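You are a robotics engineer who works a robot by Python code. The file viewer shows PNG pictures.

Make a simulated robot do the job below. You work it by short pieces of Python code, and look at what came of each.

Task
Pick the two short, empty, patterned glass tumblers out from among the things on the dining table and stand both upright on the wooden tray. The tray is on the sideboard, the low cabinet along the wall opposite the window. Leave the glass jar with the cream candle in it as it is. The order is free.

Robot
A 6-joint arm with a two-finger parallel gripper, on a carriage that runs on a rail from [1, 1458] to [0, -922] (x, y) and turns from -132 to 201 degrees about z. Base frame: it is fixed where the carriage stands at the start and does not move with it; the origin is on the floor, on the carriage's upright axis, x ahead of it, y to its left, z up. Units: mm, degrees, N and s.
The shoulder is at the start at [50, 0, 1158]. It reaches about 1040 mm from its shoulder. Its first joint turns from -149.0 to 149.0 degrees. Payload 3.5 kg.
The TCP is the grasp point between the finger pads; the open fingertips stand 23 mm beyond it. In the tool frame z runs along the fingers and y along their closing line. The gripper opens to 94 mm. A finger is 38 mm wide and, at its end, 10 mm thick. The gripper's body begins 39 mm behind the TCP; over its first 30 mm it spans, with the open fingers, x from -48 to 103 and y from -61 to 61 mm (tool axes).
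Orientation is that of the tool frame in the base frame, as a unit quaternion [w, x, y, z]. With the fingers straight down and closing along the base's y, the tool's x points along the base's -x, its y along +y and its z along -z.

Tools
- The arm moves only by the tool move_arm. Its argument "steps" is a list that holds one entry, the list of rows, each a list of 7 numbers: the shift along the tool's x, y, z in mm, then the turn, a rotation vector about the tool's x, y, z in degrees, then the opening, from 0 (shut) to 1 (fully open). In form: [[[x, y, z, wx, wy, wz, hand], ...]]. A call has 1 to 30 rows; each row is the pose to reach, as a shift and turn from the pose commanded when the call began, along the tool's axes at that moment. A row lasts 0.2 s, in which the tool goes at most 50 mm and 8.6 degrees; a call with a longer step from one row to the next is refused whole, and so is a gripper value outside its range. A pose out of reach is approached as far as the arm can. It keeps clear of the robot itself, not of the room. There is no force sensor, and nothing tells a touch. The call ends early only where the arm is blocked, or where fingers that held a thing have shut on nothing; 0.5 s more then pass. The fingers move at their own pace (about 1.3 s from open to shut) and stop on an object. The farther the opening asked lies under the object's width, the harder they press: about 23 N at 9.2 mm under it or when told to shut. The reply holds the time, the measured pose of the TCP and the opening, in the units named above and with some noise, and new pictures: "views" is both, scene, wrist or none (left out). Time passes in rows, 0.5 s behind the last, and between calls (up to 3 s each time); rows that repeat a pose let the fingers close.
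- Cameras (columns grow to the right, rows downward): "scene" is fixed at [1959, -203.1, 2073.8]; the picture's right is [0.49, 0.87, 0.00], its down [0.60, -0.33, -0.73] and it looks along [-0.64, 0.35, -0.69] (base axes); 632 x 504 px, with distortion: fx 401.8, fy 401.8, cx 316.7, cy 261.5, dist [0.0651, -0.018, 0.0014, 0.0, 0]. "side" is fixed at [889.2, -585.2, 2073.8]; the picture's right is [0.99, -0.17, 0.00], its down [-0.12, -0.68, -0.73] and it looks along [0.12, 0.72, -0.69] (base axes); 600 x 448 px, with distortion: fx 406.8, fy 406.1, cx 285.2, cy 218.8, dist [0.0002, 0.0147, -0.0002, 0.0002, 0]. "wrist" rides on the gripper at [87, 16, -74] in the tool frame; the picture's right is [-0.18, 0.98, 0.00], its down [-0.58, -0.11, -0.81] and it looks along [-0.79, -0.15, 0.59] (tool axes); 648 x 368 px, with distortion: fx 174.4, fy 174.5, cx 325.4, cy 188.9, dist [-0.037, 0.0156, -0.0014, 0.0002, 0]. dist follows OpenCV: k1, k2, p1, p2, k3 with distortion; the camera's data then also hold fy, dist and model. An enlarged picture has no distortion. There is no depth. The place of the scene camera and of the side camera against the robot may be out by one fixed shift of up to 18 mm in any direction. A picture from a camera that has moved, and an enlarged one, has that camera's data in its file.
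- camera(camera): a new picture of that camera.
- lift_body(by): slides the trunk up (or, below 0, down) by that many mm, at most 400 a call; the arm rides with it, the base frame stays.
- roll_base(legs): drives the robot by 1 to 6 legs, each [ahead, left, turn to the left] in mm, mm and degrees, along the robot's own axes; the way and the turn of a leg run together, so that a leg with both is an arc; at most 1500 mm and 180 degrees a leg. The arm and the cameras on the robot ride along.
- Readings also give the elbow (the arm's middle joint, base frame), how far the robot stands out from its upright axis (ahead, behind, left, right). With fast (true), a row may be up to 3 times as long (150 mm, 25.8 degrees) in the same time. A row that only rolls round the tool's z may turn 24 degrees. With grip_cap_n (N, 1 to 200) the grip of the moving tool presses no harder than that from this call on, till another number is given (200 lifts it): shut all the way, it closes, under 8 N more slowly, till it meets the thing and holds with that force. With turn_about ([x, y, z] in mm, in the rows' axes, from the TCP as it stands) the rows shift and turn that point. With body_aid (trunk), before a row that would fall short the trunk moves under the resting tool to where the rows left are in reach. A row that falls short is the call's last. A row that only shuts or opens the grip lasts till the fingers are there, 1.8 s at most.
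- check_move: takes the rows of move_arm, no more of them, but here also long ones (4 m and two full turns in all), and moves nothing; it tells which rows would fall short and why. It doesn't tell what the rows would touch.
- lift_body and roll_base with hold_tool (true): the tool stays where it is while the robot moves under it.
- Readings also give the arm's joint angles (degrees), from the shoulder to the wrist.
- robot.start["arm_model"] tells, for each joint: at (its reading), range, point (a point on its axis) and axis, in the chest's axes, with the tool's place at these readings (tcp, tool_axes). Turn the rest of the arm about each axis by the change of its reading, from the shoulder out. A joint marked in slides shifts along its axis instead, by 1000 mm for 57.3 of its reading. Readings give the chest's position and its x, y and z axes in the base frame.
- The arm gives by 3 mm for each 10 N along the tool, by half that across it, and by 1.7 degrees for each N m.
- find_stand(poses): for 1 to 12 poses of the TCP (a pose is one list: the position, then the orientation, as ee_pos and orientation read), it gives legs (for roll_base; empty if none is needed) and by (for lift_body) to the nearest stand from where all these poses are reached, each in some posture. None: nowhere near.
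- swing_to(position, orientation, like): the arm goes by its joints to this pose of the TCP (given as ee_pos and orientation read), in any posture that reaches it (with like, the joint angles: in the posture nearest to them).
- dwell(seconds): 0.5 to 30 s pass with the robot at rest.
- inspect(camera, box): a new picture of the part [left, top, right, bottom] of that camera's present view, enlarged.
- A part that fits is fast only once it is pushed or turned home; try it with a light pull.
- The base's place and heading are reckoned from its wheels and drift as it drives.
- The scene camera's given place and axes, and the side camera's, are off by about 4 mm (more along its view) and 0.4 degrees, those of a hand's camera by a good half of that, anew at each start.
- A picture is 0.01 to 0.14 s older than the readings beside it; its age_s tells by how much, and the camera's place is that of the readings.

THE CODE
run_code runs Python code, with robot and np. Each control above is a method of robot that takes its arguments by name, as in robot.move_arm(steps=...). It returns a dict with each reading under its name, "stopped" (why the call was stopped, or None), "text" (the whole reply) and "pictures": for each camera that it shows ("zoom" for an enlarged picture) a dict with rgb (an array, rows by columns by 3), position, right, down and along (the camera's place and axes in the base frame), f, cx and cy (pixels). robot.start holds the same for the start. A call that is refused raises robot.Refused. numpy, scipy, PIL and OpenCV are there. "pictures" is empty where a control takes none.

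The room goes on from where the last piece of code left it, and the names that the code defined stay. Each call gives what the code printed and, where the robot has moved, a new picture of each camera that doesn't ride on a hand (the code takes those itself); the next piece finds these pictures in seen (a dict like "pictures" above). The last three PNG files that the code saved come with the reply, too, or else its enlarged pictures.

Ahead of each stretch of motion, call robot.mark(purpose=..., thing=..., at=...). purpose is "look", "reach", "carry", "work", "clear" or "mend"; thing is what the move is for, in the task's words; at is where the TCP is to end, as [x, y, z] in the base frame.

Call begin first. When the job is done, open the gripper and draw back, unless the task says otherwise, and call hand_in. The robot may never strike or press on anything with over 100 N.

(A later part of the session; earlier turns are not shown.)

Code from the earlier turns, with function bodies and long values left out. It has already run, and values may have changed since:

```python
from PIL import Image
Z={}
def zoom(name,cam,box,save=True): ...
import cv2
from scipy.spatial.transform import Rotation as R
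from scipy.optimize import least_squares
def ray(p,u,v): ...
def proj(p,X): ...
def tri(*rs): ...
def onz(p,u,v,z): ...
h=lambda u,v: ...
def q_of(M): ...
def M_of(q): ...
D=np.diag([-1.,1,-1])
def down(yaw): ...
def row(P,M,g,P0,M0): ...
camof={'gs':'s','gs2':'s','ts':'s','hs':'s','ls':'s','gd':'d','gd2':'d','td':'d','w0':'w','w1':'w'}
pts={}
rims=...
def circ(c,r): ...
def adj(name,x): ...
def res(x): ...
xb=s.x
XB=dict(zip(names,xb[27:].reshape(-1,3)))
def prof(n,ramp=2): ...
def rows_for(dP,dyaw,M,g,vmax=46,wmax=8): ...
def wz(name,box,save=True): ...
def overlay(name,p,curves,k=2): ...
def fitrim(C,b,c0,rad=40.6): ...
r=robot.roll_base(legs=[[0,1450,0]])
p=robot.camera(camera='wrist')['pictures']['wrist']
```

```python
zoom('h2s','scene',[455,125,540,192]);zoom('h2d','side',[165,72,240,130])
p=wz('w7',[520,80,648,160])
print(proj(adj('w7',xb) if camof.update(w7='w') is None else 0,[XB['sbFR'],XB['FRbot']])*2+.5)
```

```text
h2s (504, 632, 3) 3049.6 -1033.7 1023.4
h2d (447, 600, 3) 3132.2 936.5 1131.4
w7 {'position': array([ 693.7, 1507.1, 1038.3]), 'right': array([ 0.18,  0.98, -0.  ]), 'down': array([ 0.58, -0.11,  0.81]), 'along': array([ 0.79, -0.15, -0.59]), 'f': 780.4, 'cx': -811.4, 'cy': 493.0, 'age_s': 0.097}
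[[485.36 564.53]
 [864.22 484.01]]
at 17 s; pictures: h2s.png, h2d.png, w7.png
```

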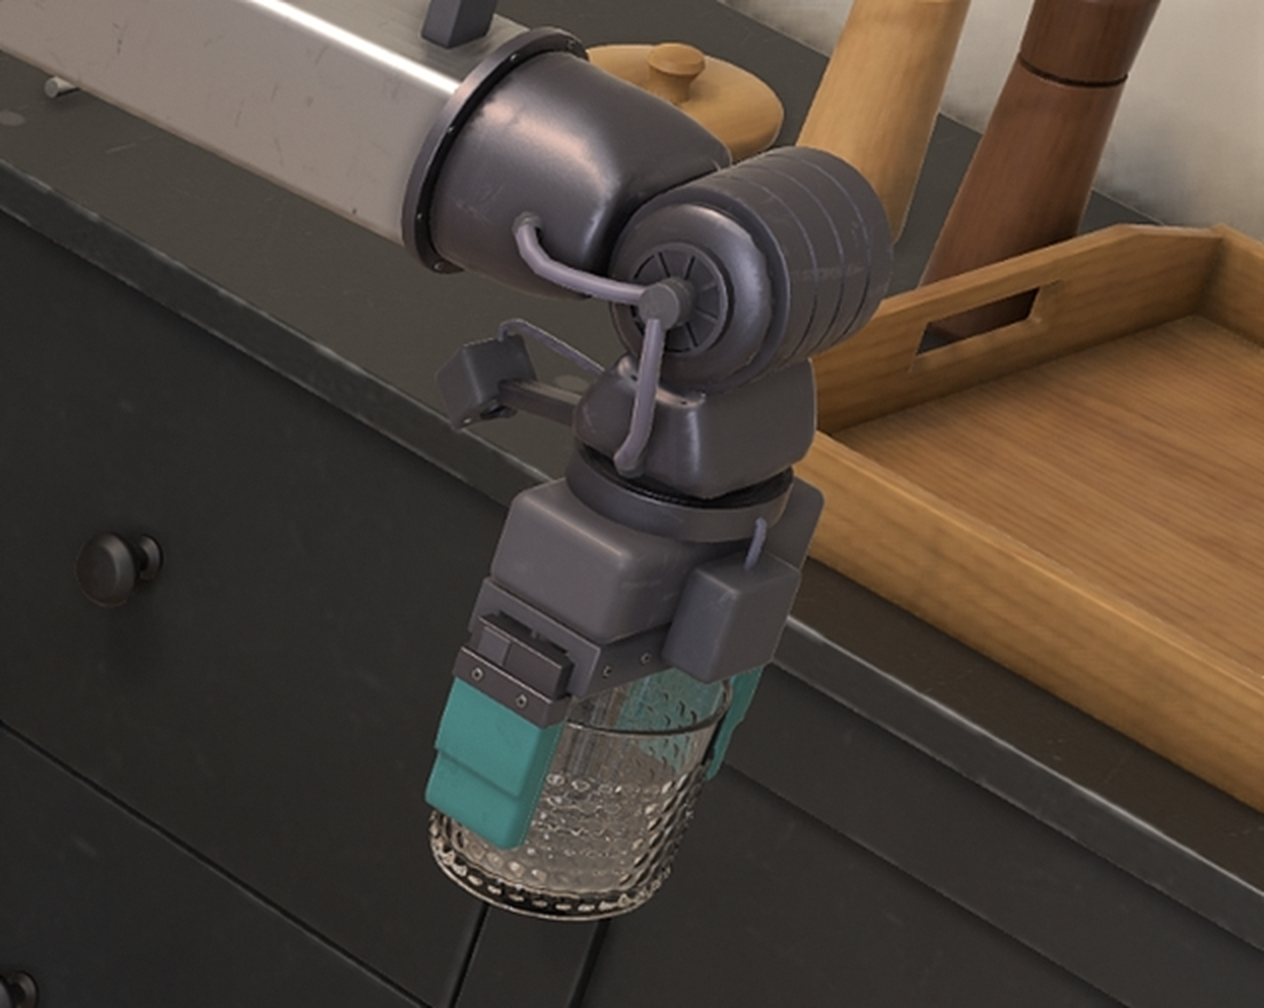

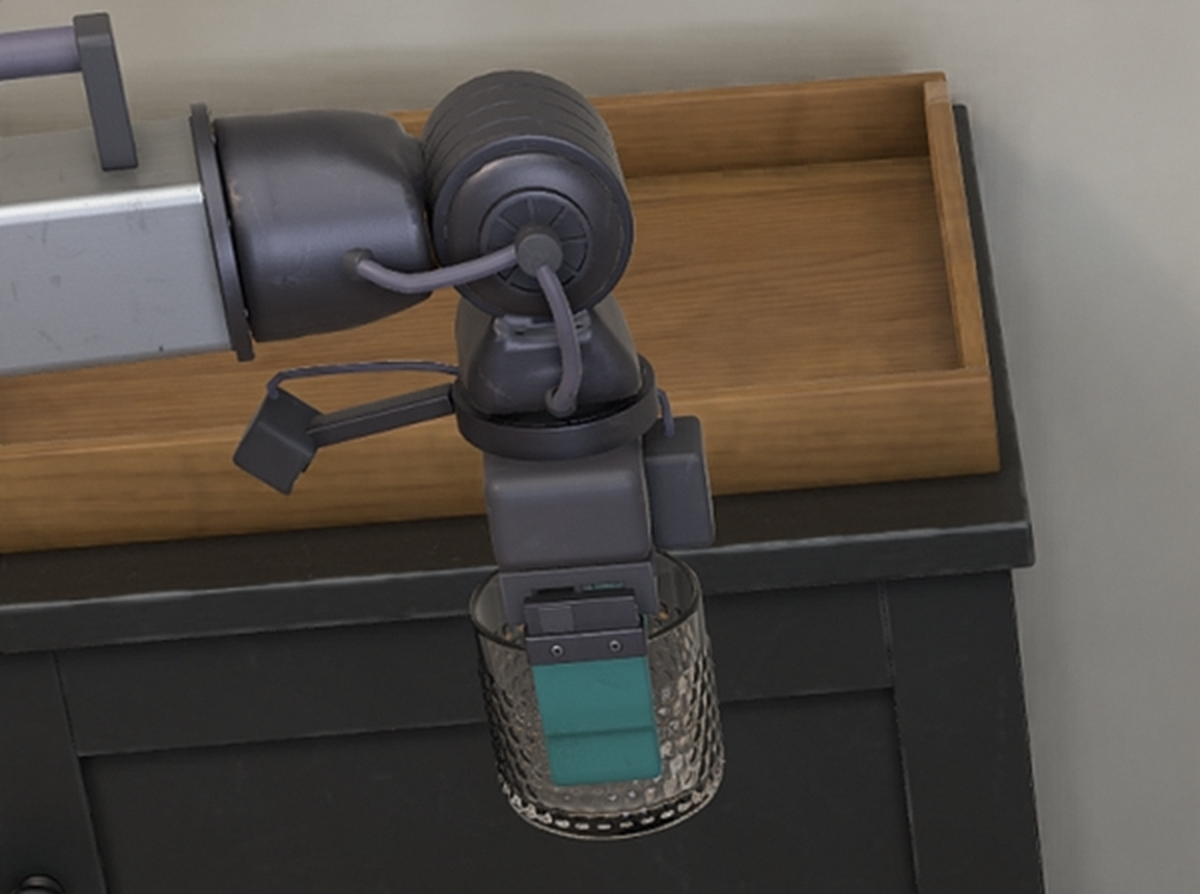

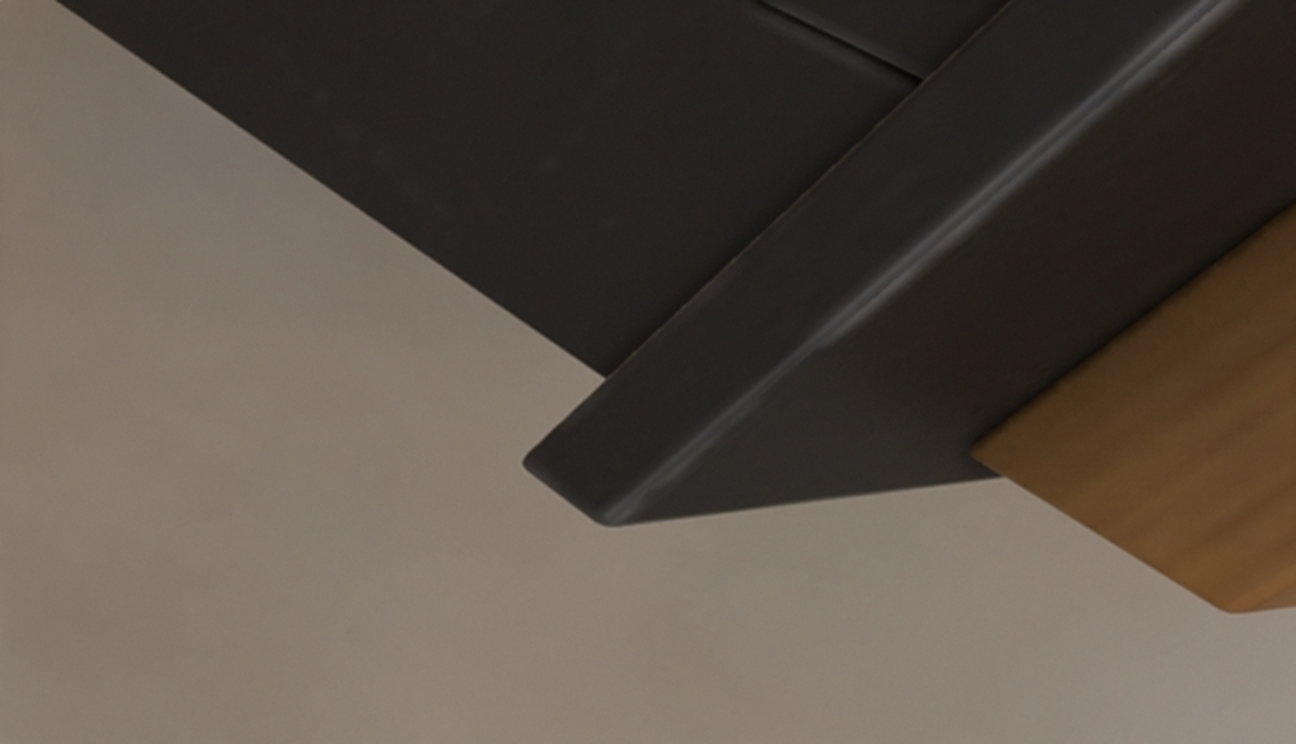

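```python
camof.update(h2s='s',h2d='d',w7='w')
pts['sbFR'].append(('w7',h(608,527)));pts['FRbot'].append(('w7',h(970,452)))
pts['tine']=[('gs',(169,437)),('gd2',h(1009,855)),('w1',h(604,626)),('w2',h(481,595))]
pts['clothL']=[('gs',(512,182)),('gd2',h(568,15)),('w3',h(990,22))]
pts['hub']=[('h2s',h(659,304)),('h2d',h(539,254))]
pts['scr1']=[('h2s',h(477,673)),('h2d',h(557,651))]
pts['scr2']=[('h2s',h(521,700)),('h2d',h(615,646))]
pts['tip']=[('h2s',h(468,826)),('h2d',h(607,782))]
del pts['clothL']
rims['A']+= [('w2',(397,808,34,498)),('w4',(435,895,182,569))]
names=list(pts);wv={'w0':0,'w1':0,'w2':1,'w3':1,'w4':2,'w7':3};far={'w7':0}
NW=10
def unpack(x):
    C={n:adj(n,x) for n in camof}
    e=x[30:30+3*NW].reshape(-1,3)
    for n in wv: C[n]['position']=C[n]['position']+e[wv[n]]+(np.array([0,x[27+far[n]],0]) if n in far else 0)
    return C,dict(zip(names,x[30+3*NW:].reshape(-1,3)))
extra=lambda x,C,X:[]
def res2(x):
    r=list(x[:3]/8)
    for i,s,a in[(3,[2.3,2.3,4],.25),(9,[2.3,2.3,4],.25),(15,[1.5,1.5,2],.15)]:
        r+=list(x[i:i+3]/s)+list(x[i+3:i+6]/a)
    r+=list(x[27:30]/20)+list(x[30:30+3*NW]/.8)
    C,X=unpack(x)
    for n in names:
        for c,uv in pts[n]: r+=list((proj(C[c],X[n])[0]-uv)/(0.8 if c[0]!='w' else 1.5))
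    for n,c3 in [('A',[x[21],x[22],x[25]]),('B',[x[23],x[24],x[25]])]:
        for c,b in rims[n]:
            u=proj(C[c],circ(c3,x[26]))*2+.5
            r+=list((np.array([u[:,0].min(),u[:,0].max(),u[:,1].min(),u[:,1].max()])-b)/2)
    for g in (['cornerR','seam0','seam1','cornerL','spot','spot2'],['FLbot','FRbot','sbFR','sbBR','sp1','sp2']):
        z=np.array([X[n][2] for n in g]);r+=list((z-z.mean())/1.)
    u=proj(C['hs'],[[642.3,-427.2,985.5-23]])[0]*2+.5
    r+=[(u[0]-681)/5,(u[1]-838)/10]
    r+=[(X['hub'][2]-1136.3)/1,((X['scr1'][0]+X['scr2'][0])/2-780.5)/1.5,(X['tip'][2]-941.5)/1.5,(X['tip'][1]-(1491+x[27]-50))/2]
    r+=extra(x,C,X)
    return np.array(r)
def solve():
    global xb,XB,names,CB
    names=list(pts)
    x0=np.r_[xb[:27],np.zeros(3+3*NW),np.concatenate([tri(*[ray(adj(c,xb),*uv) for c,uv in pts[n]])[0] for n in names])]
    s=least_squares(res2,x0,loss='soft_l1',f_scale=2,x_scale='jac');xb=s.x;CB,XB=unpack(xb)
    sd=np.sqrt(np.diag(np.linalg.inv(s.jac.T@s.jac)))
    print(s.cost,xb[:21],'\n',xb[21:30],sd[21:30],s.fun[-8:],np.abs(s.fun).max())
    for n,e in zip(names,sd[30+3*NW:].reshape(-1,3)): print(n,XB[n],e)
solve()
```

```text
15.405454591838573 [-4.71 -3.95  2.71 -0.81  1.17  1.29  0.01 -0.14 -0.34 -0.5  -1.4  -1.64  0.26  0.07 -0.02  0.5  -0.26 -1.74 -0.01  0.07  0.09] 
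 [779.47  67.57 779.63 207.82 827.43  40.76  -3.77  -0.     0.  ] [ 1.41  1.17  1.38  1.39  1.25  0.15  5.54 20.   20.  ] [ 0.17  0.07  0.38 -1.29  0.21  0.3  -0.34  0.4 ] 1.3784822561317165
mill1 [ 353.08 2154.29  973.14] [2.74 9.88 2.32]
mill2 [ 442.49 2145.36  973.18] [2.52 9.68 2.24]
FLtop [ 483.47 1920.73  843.44] [2.34 8.48 2.4 ]
FLbot [ 482.8  1924.13  799.61] [2.18 8.26 1.95]
FRbot [ 941.03 1923.85  799.95] [1.73 7.48 1.77]
BRtop [ 940.89 2225.78  844.21] [ 2.2  10.02  2.52]
BLtop [ 484.9  2225.38  843.64] [ 2.58 10.44  2.62]
BLfloor [ 493.99 2220.27  807.41] [ 2.58 10.48  2.73]
sbFR [ 948.57 1876.38  799.3 ] [1.74 7.24 1.76]
sbBR [ 949.92 2290.17  800.01] [2.15 9.91 1.98]
sp1 [ 320.99 2053.44  799.95] [2.64 9.2  1.99]
sp2 [ 398.43 1946.48  799.85] [2.37 8.5  1.96]
cornerR [ 700.73 -580.62  749.92] [1.92 1.32 1.66]
stem1 [ 762.55 -494.19  757.36] [1.93 1.24 1.83]
stem2 [ 784.09 -463.13  754.42] [1.94 1.22 1.83]
spot [ 810.91 -399.32  750.43] [1.9  1.19 1.6 ]
twig [ 786.82 -349.25  756.18] [1.86 1.17 1.76]
flower [ 756.09 -281.77  756.72] [1.78 1.16 1.7 ]
seam0 [ 702.13 -131.71  749.93] [1.62 1.22 1.5 ]
seam1 [ 764.88 -132.52  751.15] [1.68 1.2  1.53]
cornerL [701.24 316.75 749.55] [1.46 1.69 1.5 ]
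spot2 [827.54 215.19 750.78] [1.44 1.45 1.47]
tine [880.92  10.2  761.28] [1.51 1.2  1.46]
hub [ 784.86 1441.59 1136.51] [1.49 4.91 0.87]
scr1 [ 770.98 1430.21  997.59] [1.37 4.98 1.27]
scr2 [ 790.94 1430.05  997.71] [1.37 4.96 1.27]
tip [ 780.91 1438.03  941.  ] [1.49 5.03 1.07]
at 17 s; pictures: none, as the robot has not moved
```

```python
cur=np.array([780.5,1491,964.5])
rows=rows_for([582-cur[0],2095-cur[1],0],47,D,0)
c=robot.check_move(steps=[rows]);print(c['text'])
if 'every row' in c['text']:
    robot.mark(purpose='carry',thing='first patterned glass tumbler',at=[582,2095,862])
    r=robot.move_arm(steps=[rows],views='wrist');print(r['text'])
    p=r['pictures']['wrist'];Z['w8f']=p;Image.fromarray(p['rgb']).resize((1296,736),Image.LANCZOS).save('wf.png')
    zoom('h3s','scene',[500,85,600,180]);zoom('h3d','side',[130,35,230,115])
```

```text
every row is in reach
t: 21.3
ee_pos: [584.2, 2094.0, 966.1]
orientation: [-0.002, -0.398, 0.917, -0.001]
width: 81.5
joint angles: [-51.5, 0.0, 12.6, 13.6, 0.1, -90.1, 4.5]
elbow: [521.3, 2015.3, 1138.9]
joints allow a turn about the tool's z of: [160.0, -170.0]
trunk travel left (down, up): [-662.0, 308.0]
robot x, y, heading: [-1.1, 1421.7, 0.1]
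stands out: [636.0, 219.0, 724.0, 2554.0]
chest position: [1.1, 1423.2, 1138.2]
chest axes: [[1.0, -0.0007, -0.0001], [0.0007, 1.0, -0.0002], [0.0001, 0.0002, 1.0]]
h3s (504, 632, 3) 2168.7 -912.1 933.7
h3d (447, 600, 3) 2271.1 886.9 1026.7
at 21 s; pictures: scene, side, wf.png, h3s.png, h3d.png
```

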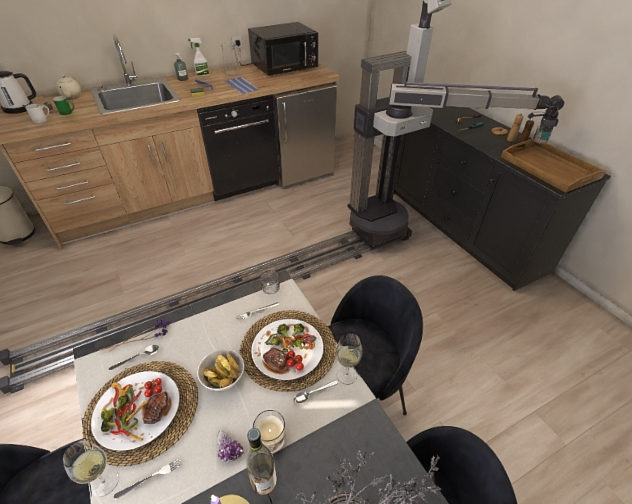

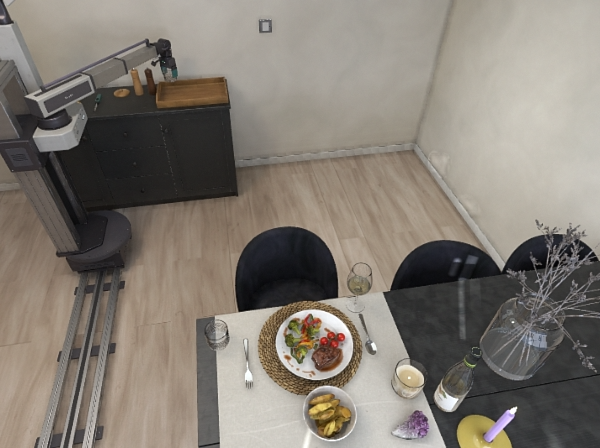

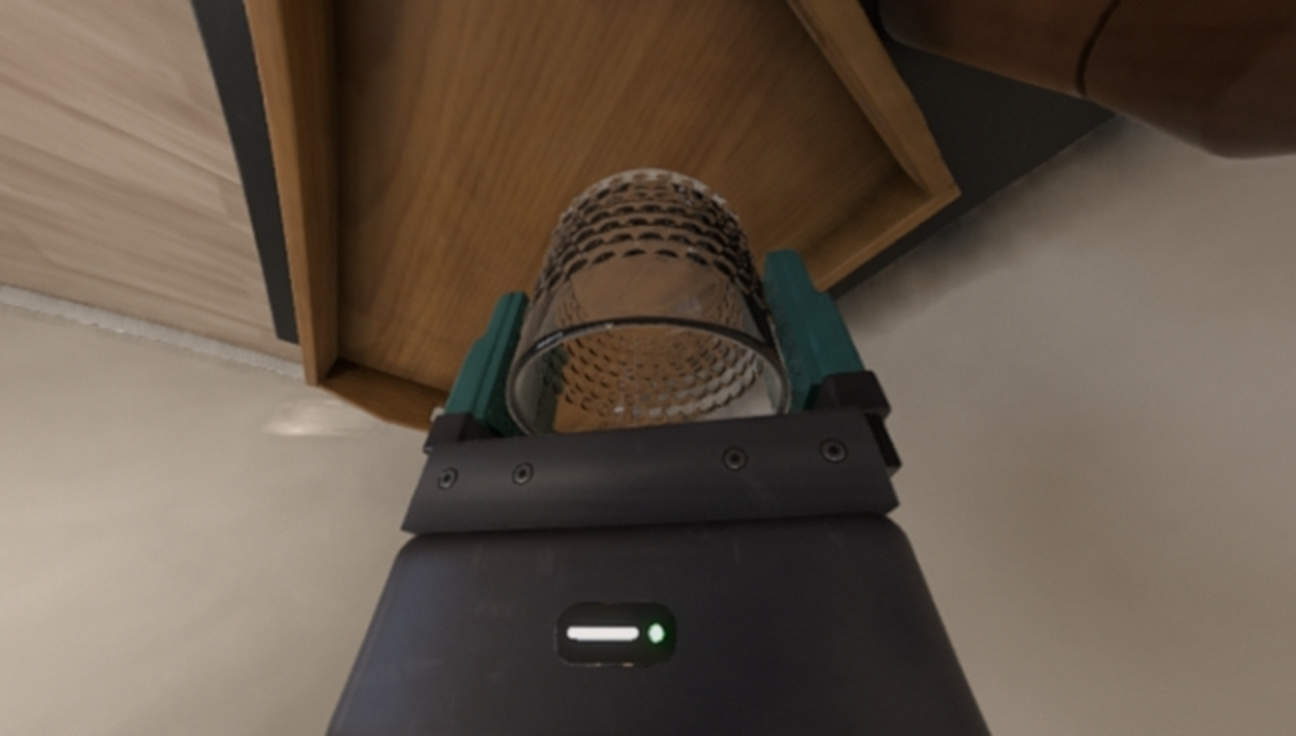

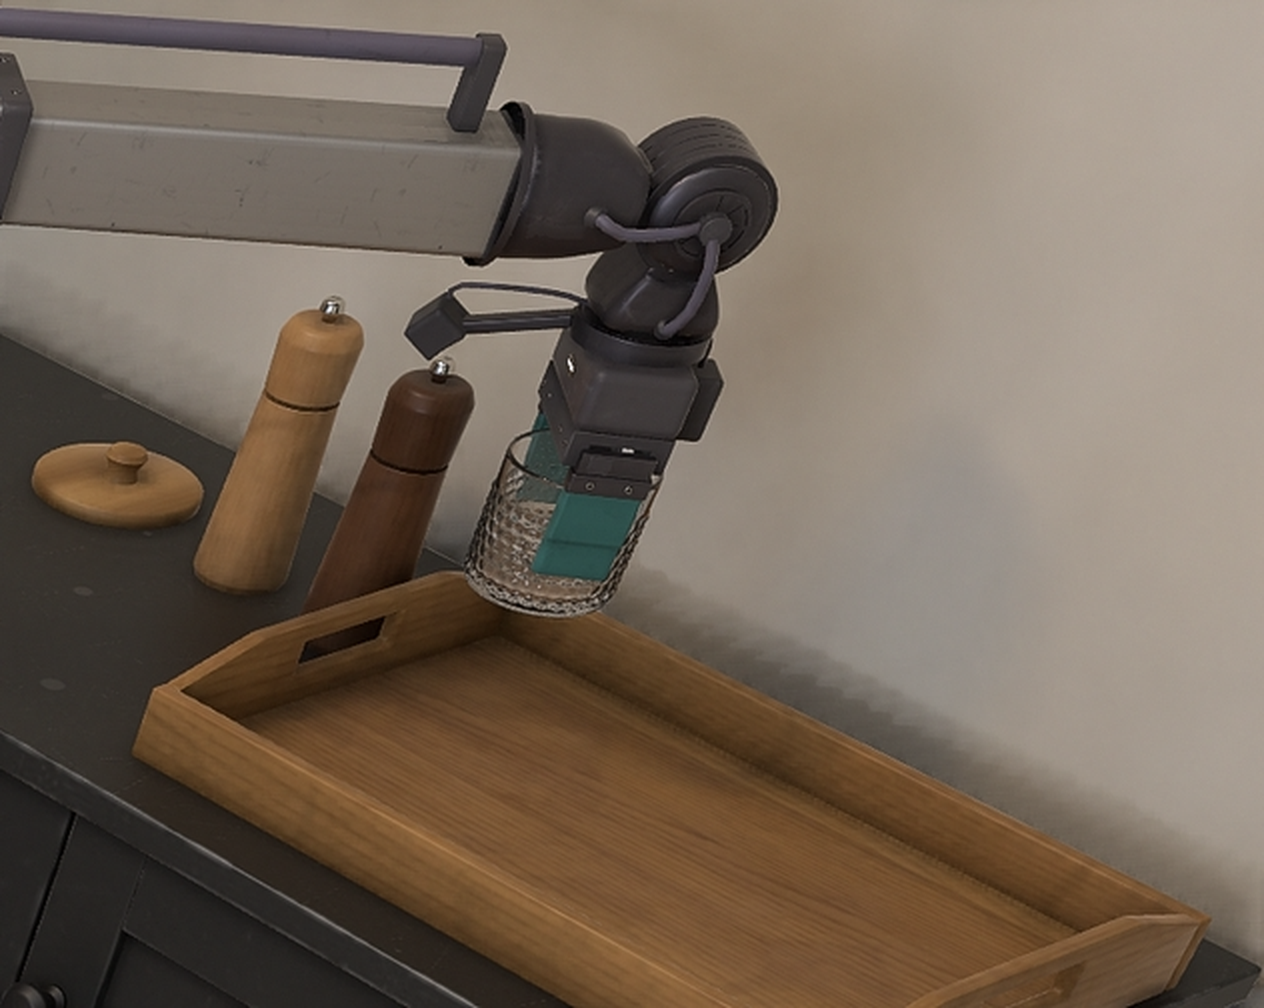

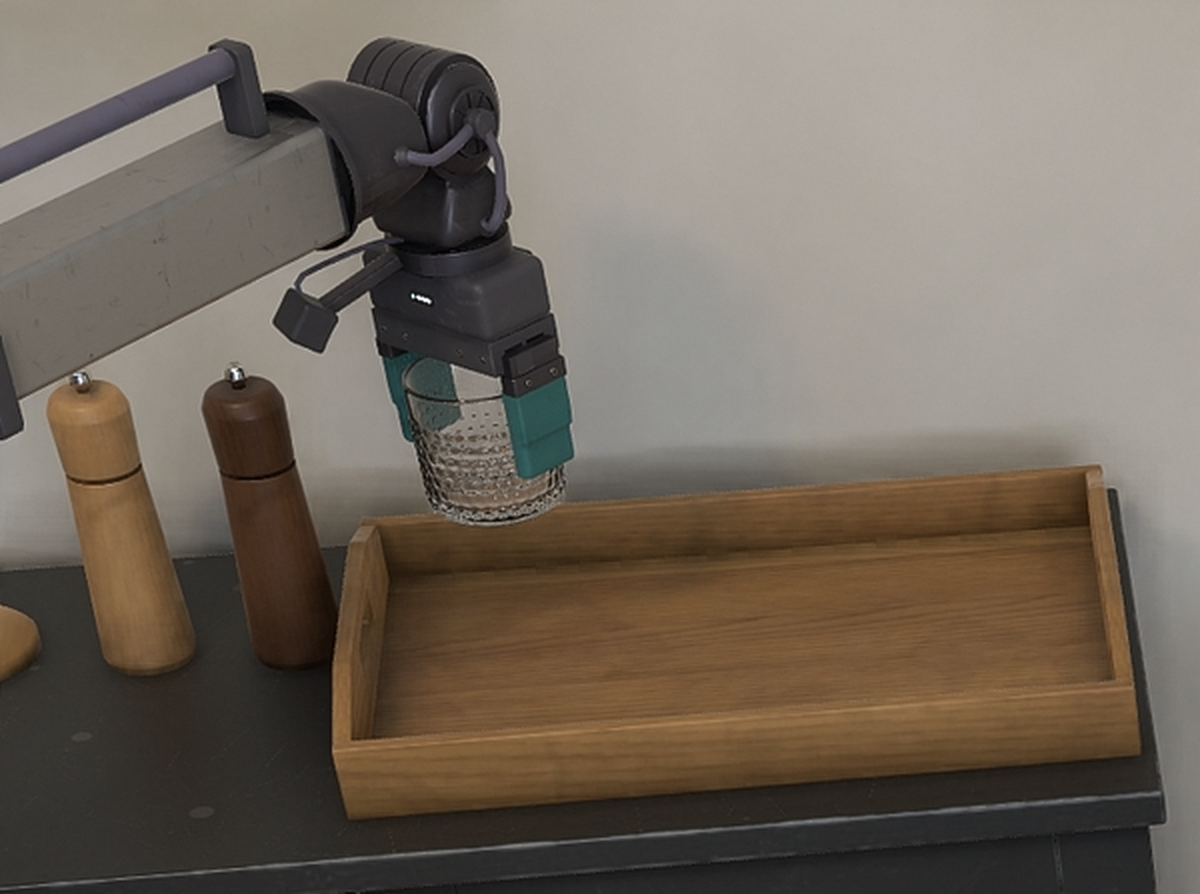

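```python
p=wz('w8',[385,50,505,150]);p=wz('w9',[110,140,230,220]);zoom('tc','scene',[520,128,560,160])
camof.update(w8='w',w9='w',h3s='s',h3d='d',tc='s');wv.update(w8=4,w9=4);far.update(w8=0,w9=0)
CB,_=unpack(xb)
print(proj(CB['w8'],[XB['BLtop'],XB['BLfloor']])*2+.5, proj(CB['w9'],[XB['sbFR']])*2+.5,proj(CB['tc'],[XB['BLtop'],XB['BLfloor']])*2+.5)
print(tri(ray(CB['h3s'],*h(715,229)),ray(CB['h3d'],*h(485,123))))
```

```text
w8 {'position': array([ 513.3, 2041.6, 1040.4]), 'right': array([-0.59,  0.8 ,  0.  ]), 'down': array([0.48, 0.35, 0.8 ]), 'along': array([ 0.65,  0.48, -0.59]), 'f': 634.5, 'cx': -118.6, 'cy': 513.9, 'age_s': 0.077}
w9 {'position': array([ 513.3, 2041.6, 1040.4]), 'right': array([-0.59,  0.8 ,  0.  ]), 'down': array([0.48, 0.35, 0.8 ]), 'along': array([ 0.65,  0.48, -0.59]), 'f': 793.9, 'cx': 1043.7, 'cy': 225.8, 'age_s': 0.077}
tc (504, 632, 3) 6292.1 -3107.1 2057.4
[[875.88 322.58]
 [690.29 247.39]] [[312.95 259.43]] [[570.81 357.19]
 [525.78 540.58]]
(array([ 620.2, 2057. , 1138.1]), [np.float64(0.1), np.float64(0.1)])
at 21 s; pictures: w8.png, w9.png, tc.png
```

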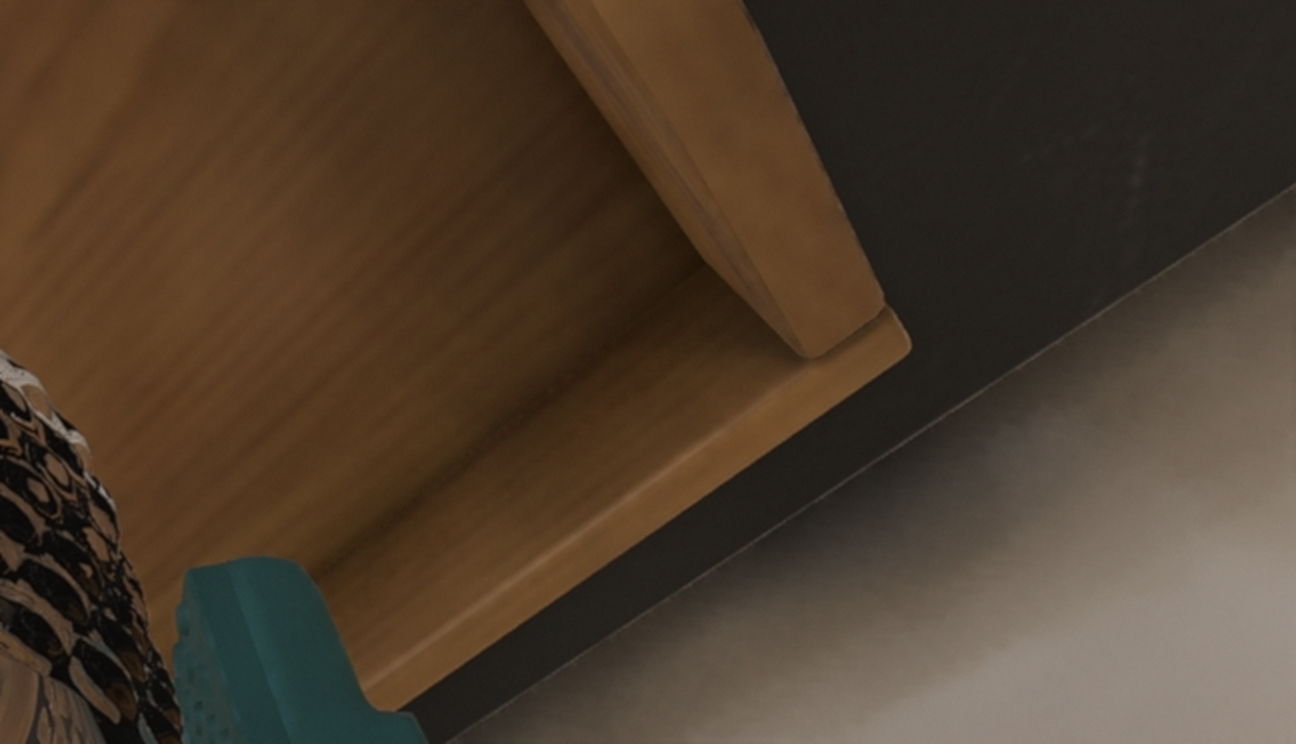

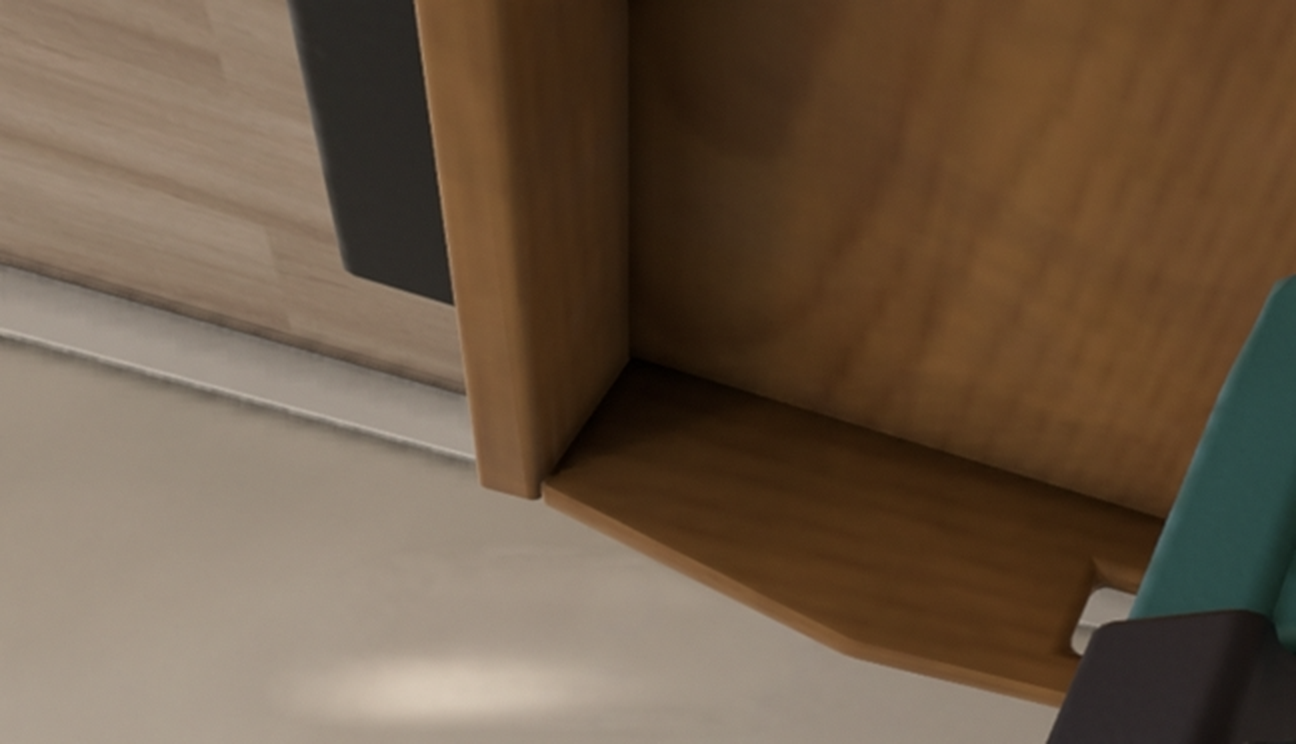

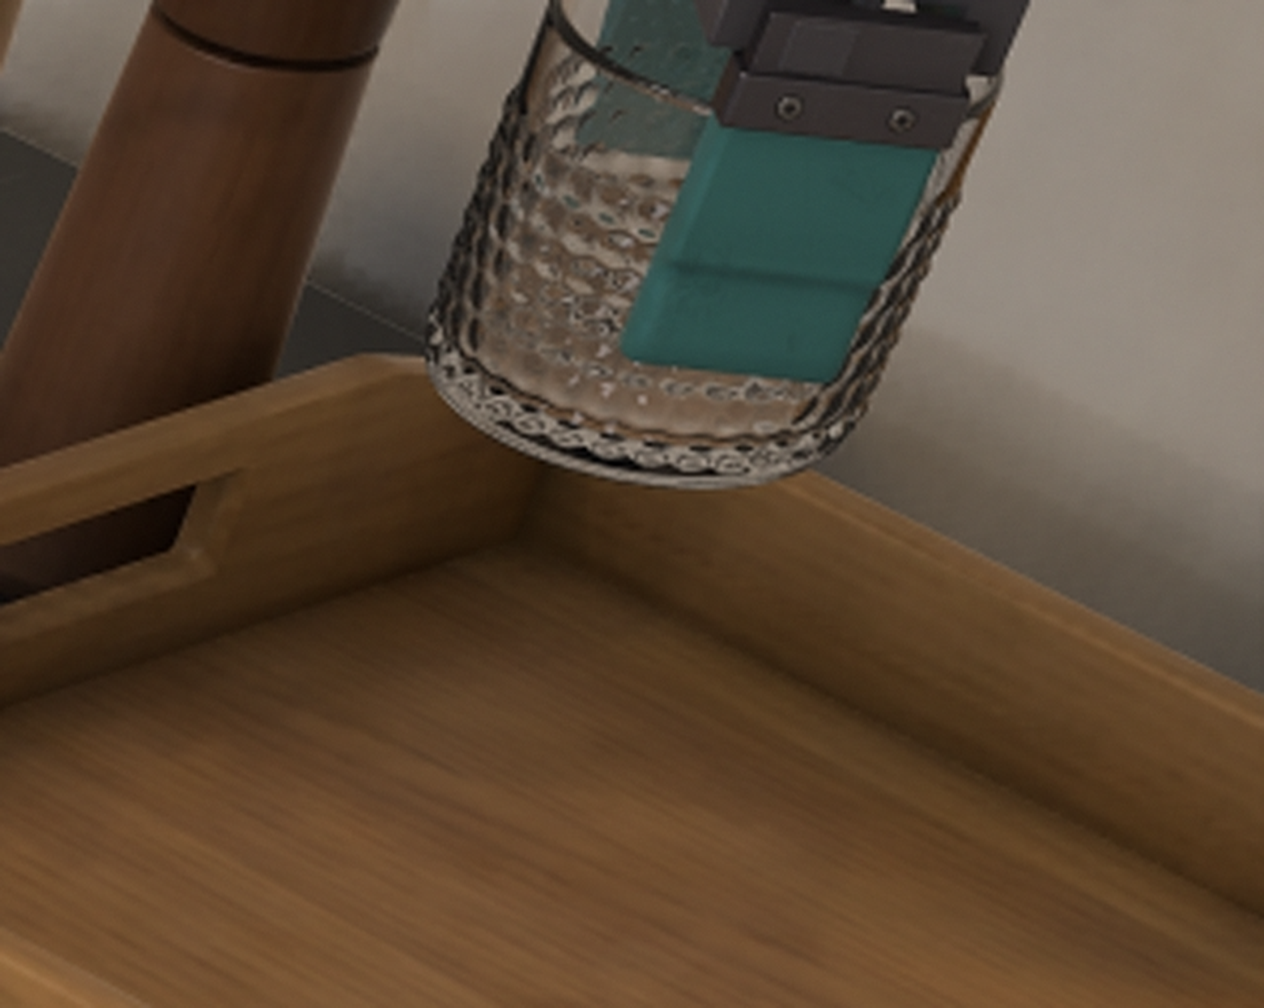

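```python
NW=20
def unpack(x):
    C={n:adj(n,x) for n in camof}
    e=x[30:30+3*NW].reshape(-1,6)
    for n in wv:
        p=C[n];p['position']=p['position']+e[wv[n],:3]+(np.array([0,x[27+far[n]],0]) if n in far else 0)
        Q=R.from_rotvec(e[wv[n],3:]*.2,degrees=True).as_matrix()
        for k in('right','down','along'):p[k]=Q@p[k]
    return C,dict(zip(names,x[30+3*NW:].reshape(-1,3)))
pts['BLtop'].append(('w8',h(911,348)));pts['BLfloor']=[('tc',h(520,541)),('td',h(395,392)),('w8',h(712,260))]
pts['sbFR'].append(('w9',h(347,273)))
pts['FRtop']=[('ts',h(793,777)),('td',h(1035,483)),('w7',h(1228,614)),('w9',h(480,487))]
pts['hub2']=[('h3s',h(715,229)),('h3d',h(485,123))]
extra=lambda x,C,X:[(X['hub2'][2]-1136.5)/1.,(X['FRtop'][2]-X['BLtop'][2])/.7,(X['BRtop'][2]-X['BLtop'][2])/.7]
solve()
# floor height from the inner front-right corner seen in w9
for z in(803,806,809,812): print(z,onz(CB['w9'],*h(630,357),z),onz(CB['w8'],*h(420,495),z))
print(onz(CB['w9'],*h(540,499),XB['FRtop'][2]),onz(CB['w8'],*h(600,522),XB['FRtop'][2]))
```

```text
19.815435361492057 [-3.59 -6.67  2.99 -1.5   1.53  1.25  0.06 -0.04 -0.33 -0.39 -2.03 -1.03  0.29  0.01  0.05  0.47 -1.12 -1.92  0.05  0.05  0.11] 
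 [778.93  67.85 779.12 208.4  826.54  40.83   0.37  -0.    -0.  ] [ 1.36  1.18  1.37  1.38  1.28  0.15  4.72 20.   20.  ] [-1.32  0.13  0.1  -0.73  0.55  0.59  0.32  0.  ] 1.846561174605199
mill1 [ 350.95 2164.12  972.41] [2.33 7.17 2.06]
mill2 [ 440.74 2154.97  972.41] [2.18 7.06 2.  ]
FLtop [ 481.76 1929.18  842.1 ] [2.03 6.26 2.16]
FLbot [ 480.96 1932.84  797.98] [1.82 5.82 1.6 ]
FRbot [ 941.18 1931.28  798.4 ] [1.56 5.53 1.4 ]
BRtop [ 940.86 2235.99  842.37] [1.74 6.74 1.45]
BLtop [ 482.83 2237.    842.37] [1.51 6.35 1.33]
BLfloor [ 492.38 2228.42  806.47] [1.5  6.33 1.56]
sbFR [ 948.93 1883.79  797.6 ] [1.52 5.39 1.3 ]
sbBR [ 950.03 2300.4   798.26] [1.79 7.14 1.62]
sp1 [ 318.41 2063.33  798.32] [2.1  6.32 1.63]
sp2 [ 396.23 1955.52  798.23] [1.93 5.92 1.61]
cornerR [ 699.97 -580.66  749.05] [1.79 1.34 1.68]
stem1 [ 761.88 -494.3   756.51] [1.85 1.25 1.84]
stem2 [ 783.46 -463.25  753.58] [1.87 1.23 1.84]
spot [ 810.33 -399.44  749.58] [1.82 1.19 1.63]
twig [ 786.27 -349.31  755.39] [1.8  1.17 1.78]
flower [ 755.56 -281.74  755.97] [1.71 1.16 1.73]
seam0 [ 701.67 -131.48  749.16] [1.57 1.21 1.56]
seam1 [ 764.45 -132.35  750.39] [1.64 1.2  1.6 ]
cornerL [700.51 317.78 748.51] [1.43 1.58 1.53]
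spot2 [827.06 215.81 749.79] [1.45 1.44 1.49]
tine [880.51  10.36 760.41] [1.5  1.23 1.53]
hub [ 784.76 1445.8  1136.43] [1.4  3.92 0.8 ]
scr1 [ 770.64 1434.78  996.99] [1.28 3.93 1.17]
scr2 [ 790.66 1434.6   997.1 ] [1.29 3.93 1.17]
tip [ 780.62 1442.47  940.41] [1.36 4.03 1.04]
FRtop [ 939.89 1928.25  842.6 ] [1.51 5.4  1.22]
hub2 [ 618.9  2066.8  1137.09] [1.75 6.16 0.89]
803 [ 938.49 1936.71  803.  ] [ 546.33 2230.75  803.  ]
806 [ 933.09 1938.03  806.  ] [ 545.89 2228.35  806.  ]
809 [ 927.69 1939.34  809.  ] [ 545.44 2225.95  809.  ]
812 [ 922.29 1940.66  812.  ] [ 545.   2223.54  812.  ]
[ 938.09 1938.34  842.6 ] [ 525.07 2228.35  842.6 ]
at 21 s; pictures: none, as the robot has not moved
```

```python
pa=wz('wa',[180,80,470,245],save=False)
r=robot.lift_body(by=-104);print(r['text'],r['stopped'])
pb=wz('wb',[180,80,470,245]);zoom('h4s','scene',[510,120,570,168]);camof['h4s']='s'
overlay('h4o',adj('h4s',xb),[circ([583,2095,806.4],36)[::8],circ([583,2095,806.4+77],40.8)[::8]])
def shift(a,b,box=(270,165,380,200)):
    A=cv2.cvtColor(a['rgb'],cv2.COLOR_RGB2GRAY).astype(float)[box[1]:box[3],310:345].mean(1);B=cv2.cvtColor(b['rgb'],cv2.COLOR_RGB2GRAY).astype(float)[box[1]:box[3],310:345].mean(1)
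    return A[6:22].round(),B[6:22].round()
print(*shift(Z['w5'],Z['w6']),*shift(pa,pb),sep='\n')
```

```text
wa {'position': array([ 513.3, 2041.6, 1040.4]), 'right': array([-0.59,  0.8 ,  0.  ]), 'down': array([0.48, 0.35, 0.8 ]), 'along': array([ 0.65,  0.48, -0.59]), 'f': 381.5, 'cx': 325.0, 'cy': 244.3, 'age_s': 0.077}
t: 23.0
ee_pos: [584.4, 2093.1, 862.7]
orientation: [-0.002, -0.398, 0.917, -0.001]
width: 81.5
joint angles: [-51.5, 0.0, 12.6, 13.6, 0.1, -90.1, 4.5]
elbow: [522.1, 2016.5, 1033.6]
trunk travel left (down, up): [-558.0, 412.0]
robot x, y, heading: [-1.1, 1421.7, 0.1]
stands out: [637.0, 219.0, 724.0, 2554.0]
chest position: [1.1, 1422.3, 1034.4]
chest axes: [[1.0, -0.0008, -0.0001], [0.0008, 1.0, -0.0002], [0.0001, 0.0002, 1.0]] None
wb {'position': array([ 512.7, 2041.2,  935.8]), 'right': array([-0.59,  0.8 ,  0.  ]), 'down': array([0.48, 0.35, 0.81]), 'along': array([ 0.65,  0.48, -0.59]), 'f': 381.5, 'cx': 325.0, 'cy': 244.3, 'age_s': 0.088}
h4s (504, 632, 3) 4270.4 -2006.4 1477.4
[117. 117. 118. 119. 117.  90.  42.  20.  28.  32.  31.  27.  29.  43.  61. 115.]
[117. 136. 152. 157. 163. 140.  71.  27.  32.  33.  31.  27.  35.  59.  83. 103.]
[84. 85. 84. 82. 82. 76. 44. 25. 29. 30. 27. 23. 26. 34. 45. 76.]
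[77. 76. 76. 77. 77. 78. 79. 60. 31. 27. 32. 32. 28. 26. 33. 41.]
at 23 s; pictures: scene, side, wb.png, h4s.png, h4o.png
```

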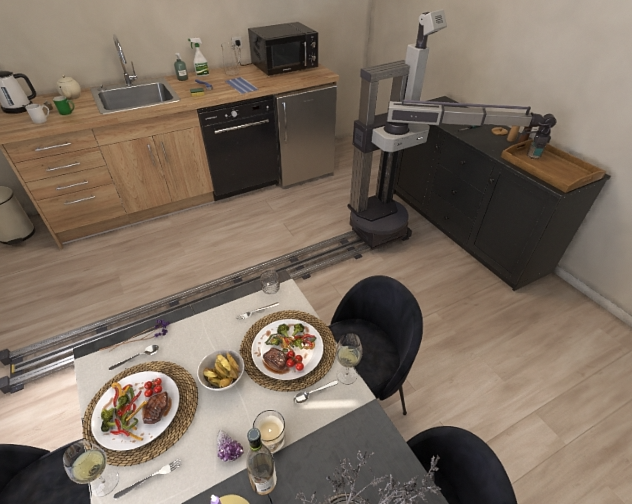

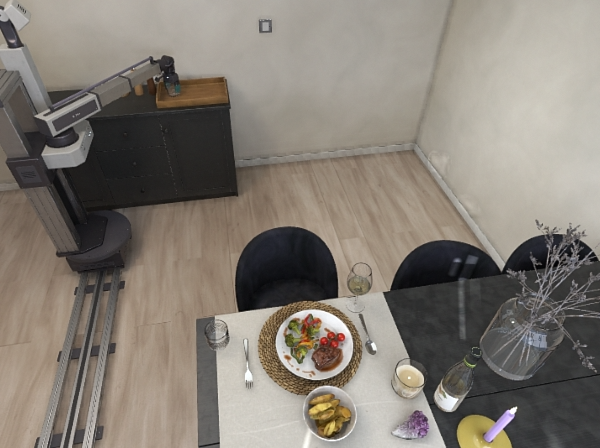

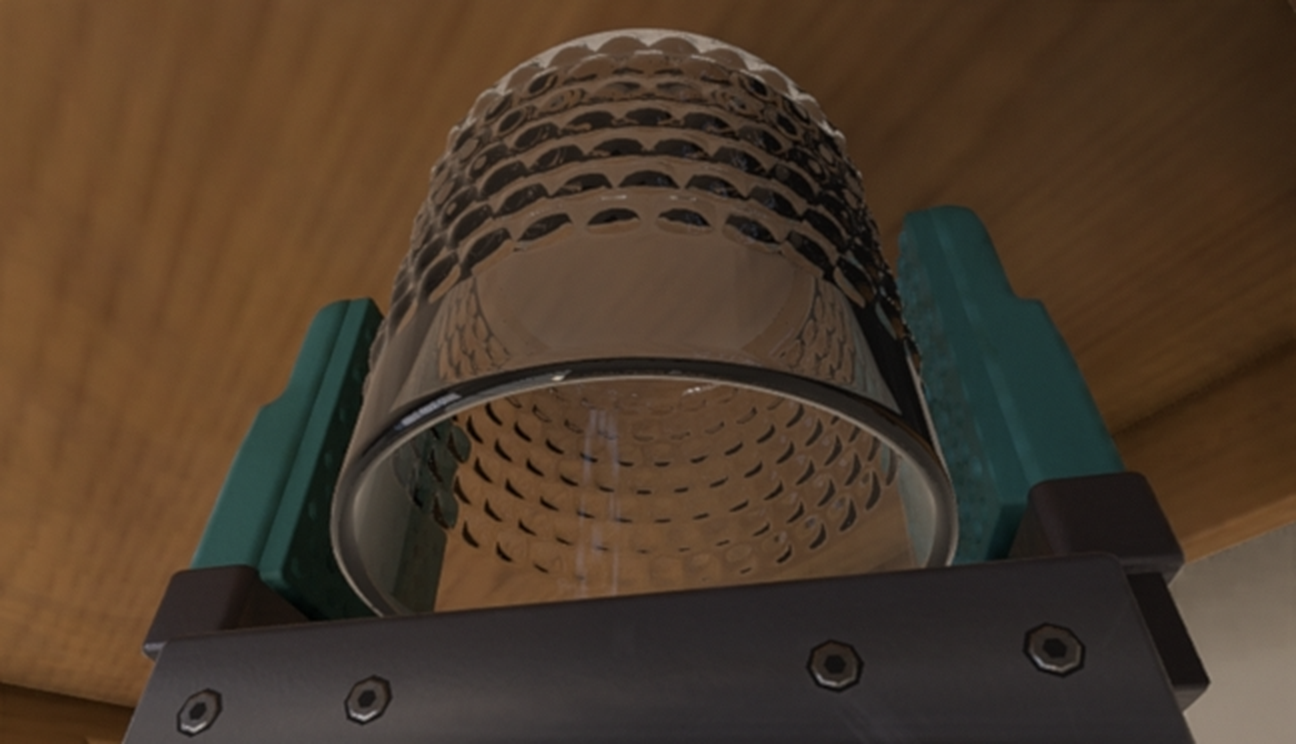

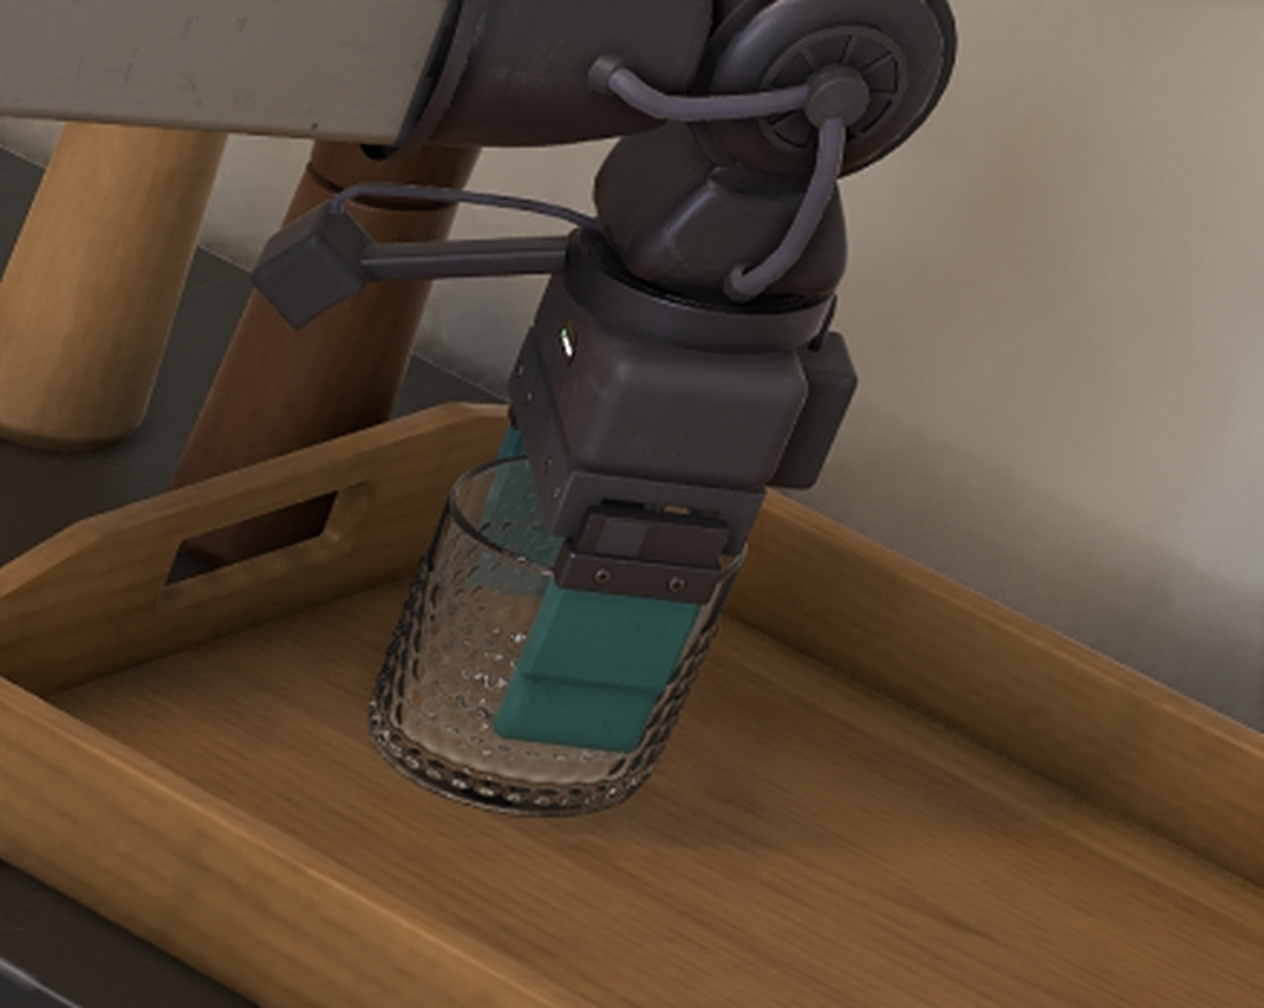

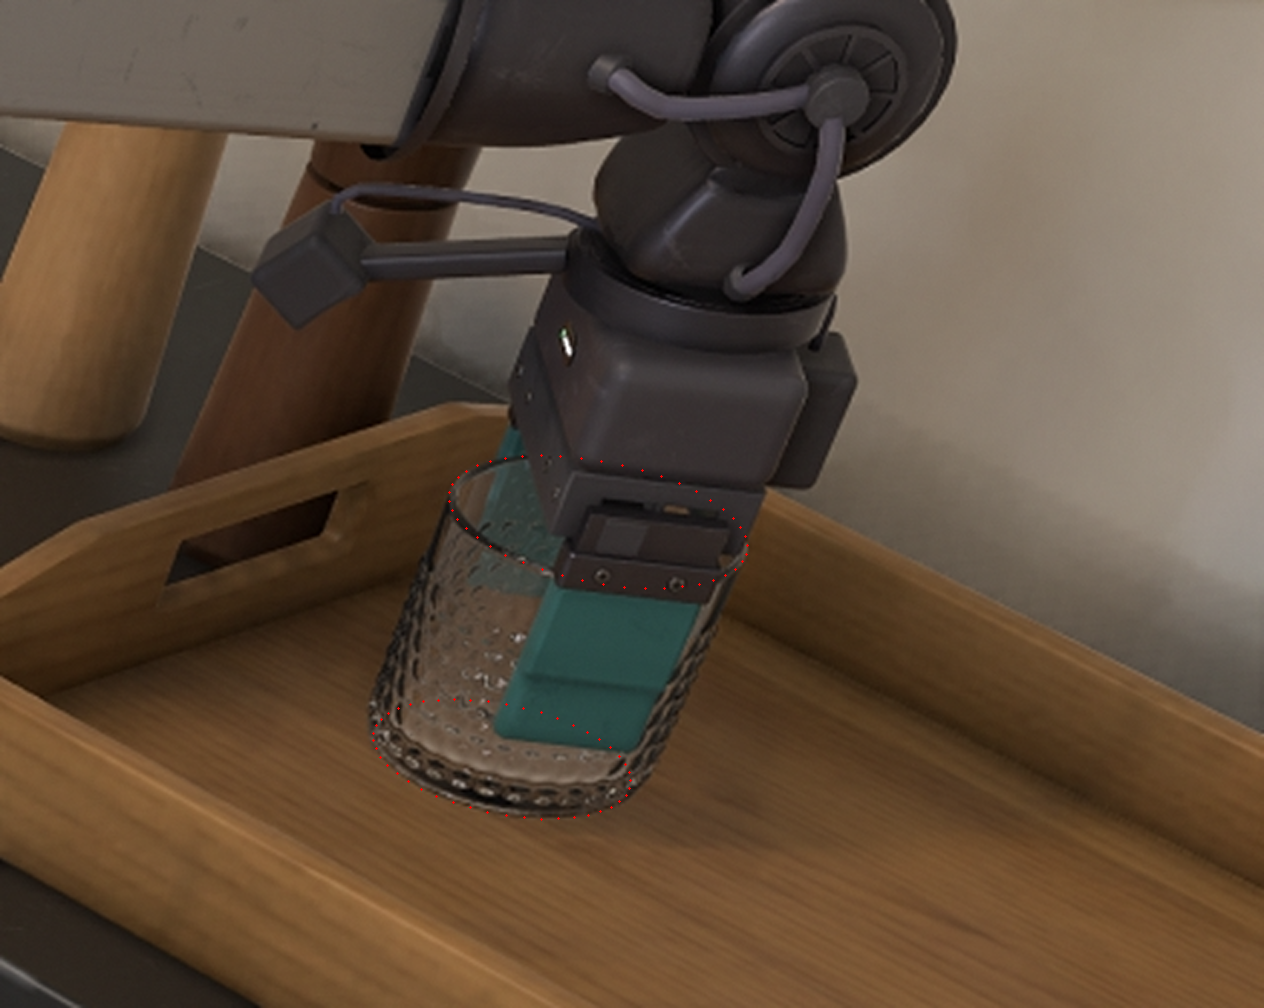

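```python
robot.mark(purpose='clear',thing='first patterned glass tumbler',at=[583,2094,937])
r=robot.move_arm(steps=[[[0,0,0,0,0,0,1]]]);print(r['ee_pos'],r['width'],r['stopped'])
pc=wz('wc',[180,80,470,245],save=False);print(*shift(pb,pc),sep='\n')
if r['width']>92:
    r=robot.lift_body(by=75);print(r['text'])
p=wz('wd',[180,30,470,195]);zoom('h5s','scene',[505,115,585,179])
```

```text
[584.0, 2093.8, 862.2] 94.0 None
wc {'position': array([ 511.7, 2041.1,  936.7]), 'right': array([-0.59,  0.8 , -0.  ]), 'down': array([0.48, 0.35, 0.8 ]), 'along': array([ 0.65,  0.48, -0.59]), 'f': 381.5, 'cx': 325.0, 'cy': 244.3, 'age_s': 0.091}
[77. 76. 76. 77. 77. 78. 79. 60. 31. 27. 32. 32. 28. 26. 33. 41.]
[86. 86. 87. 87. 86. 85. 84. 84. 84. 85. 88. 76. 41. 30. 36. 37.]
t: 25.1
ee_pos: [583.6, 2093.7, 937.0]
orientation: [-0.001, -0.398, 0.917, 0.0]
width: 94.0
joint angles: [-51.5, 0.0, 12.6, 13.6, 0.1, -90.1, 4.5]
elbow: [520.1, 2017.9, 1112.1]
trunk travel left (down, up): [-633.0, 337.0]
robot x, y, heading: [-1.1, 1421.7, 0.1]
stands out: [641.0, 218.0, 727.0, 2554.0]
chest position: [0.4, 1421.7, 1109.9]
chest axes: [[1.0, -0.0008, 0.0001], [0.0008, 1.0, 0.0002], [-0.0001, -0.0002, 1.0]]
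wd {'position': array([ 512. , 2039.6, 1012.2]), 'right': array([-0.59,  0.81,  0.  ]), 'down': array([0.48, 0.35, 0.81]), 'along': array([ 0.65,  0.48, -0.59]), 'f': 382.0, 'cx': 325.0, 'cy': 355.7, 'age_s': 0.07}
h5s (504, 632, 3) 3202.8 -1462.9 1147.6
at 25 s; pictures: scene, side, wd.png, h5s.png
```

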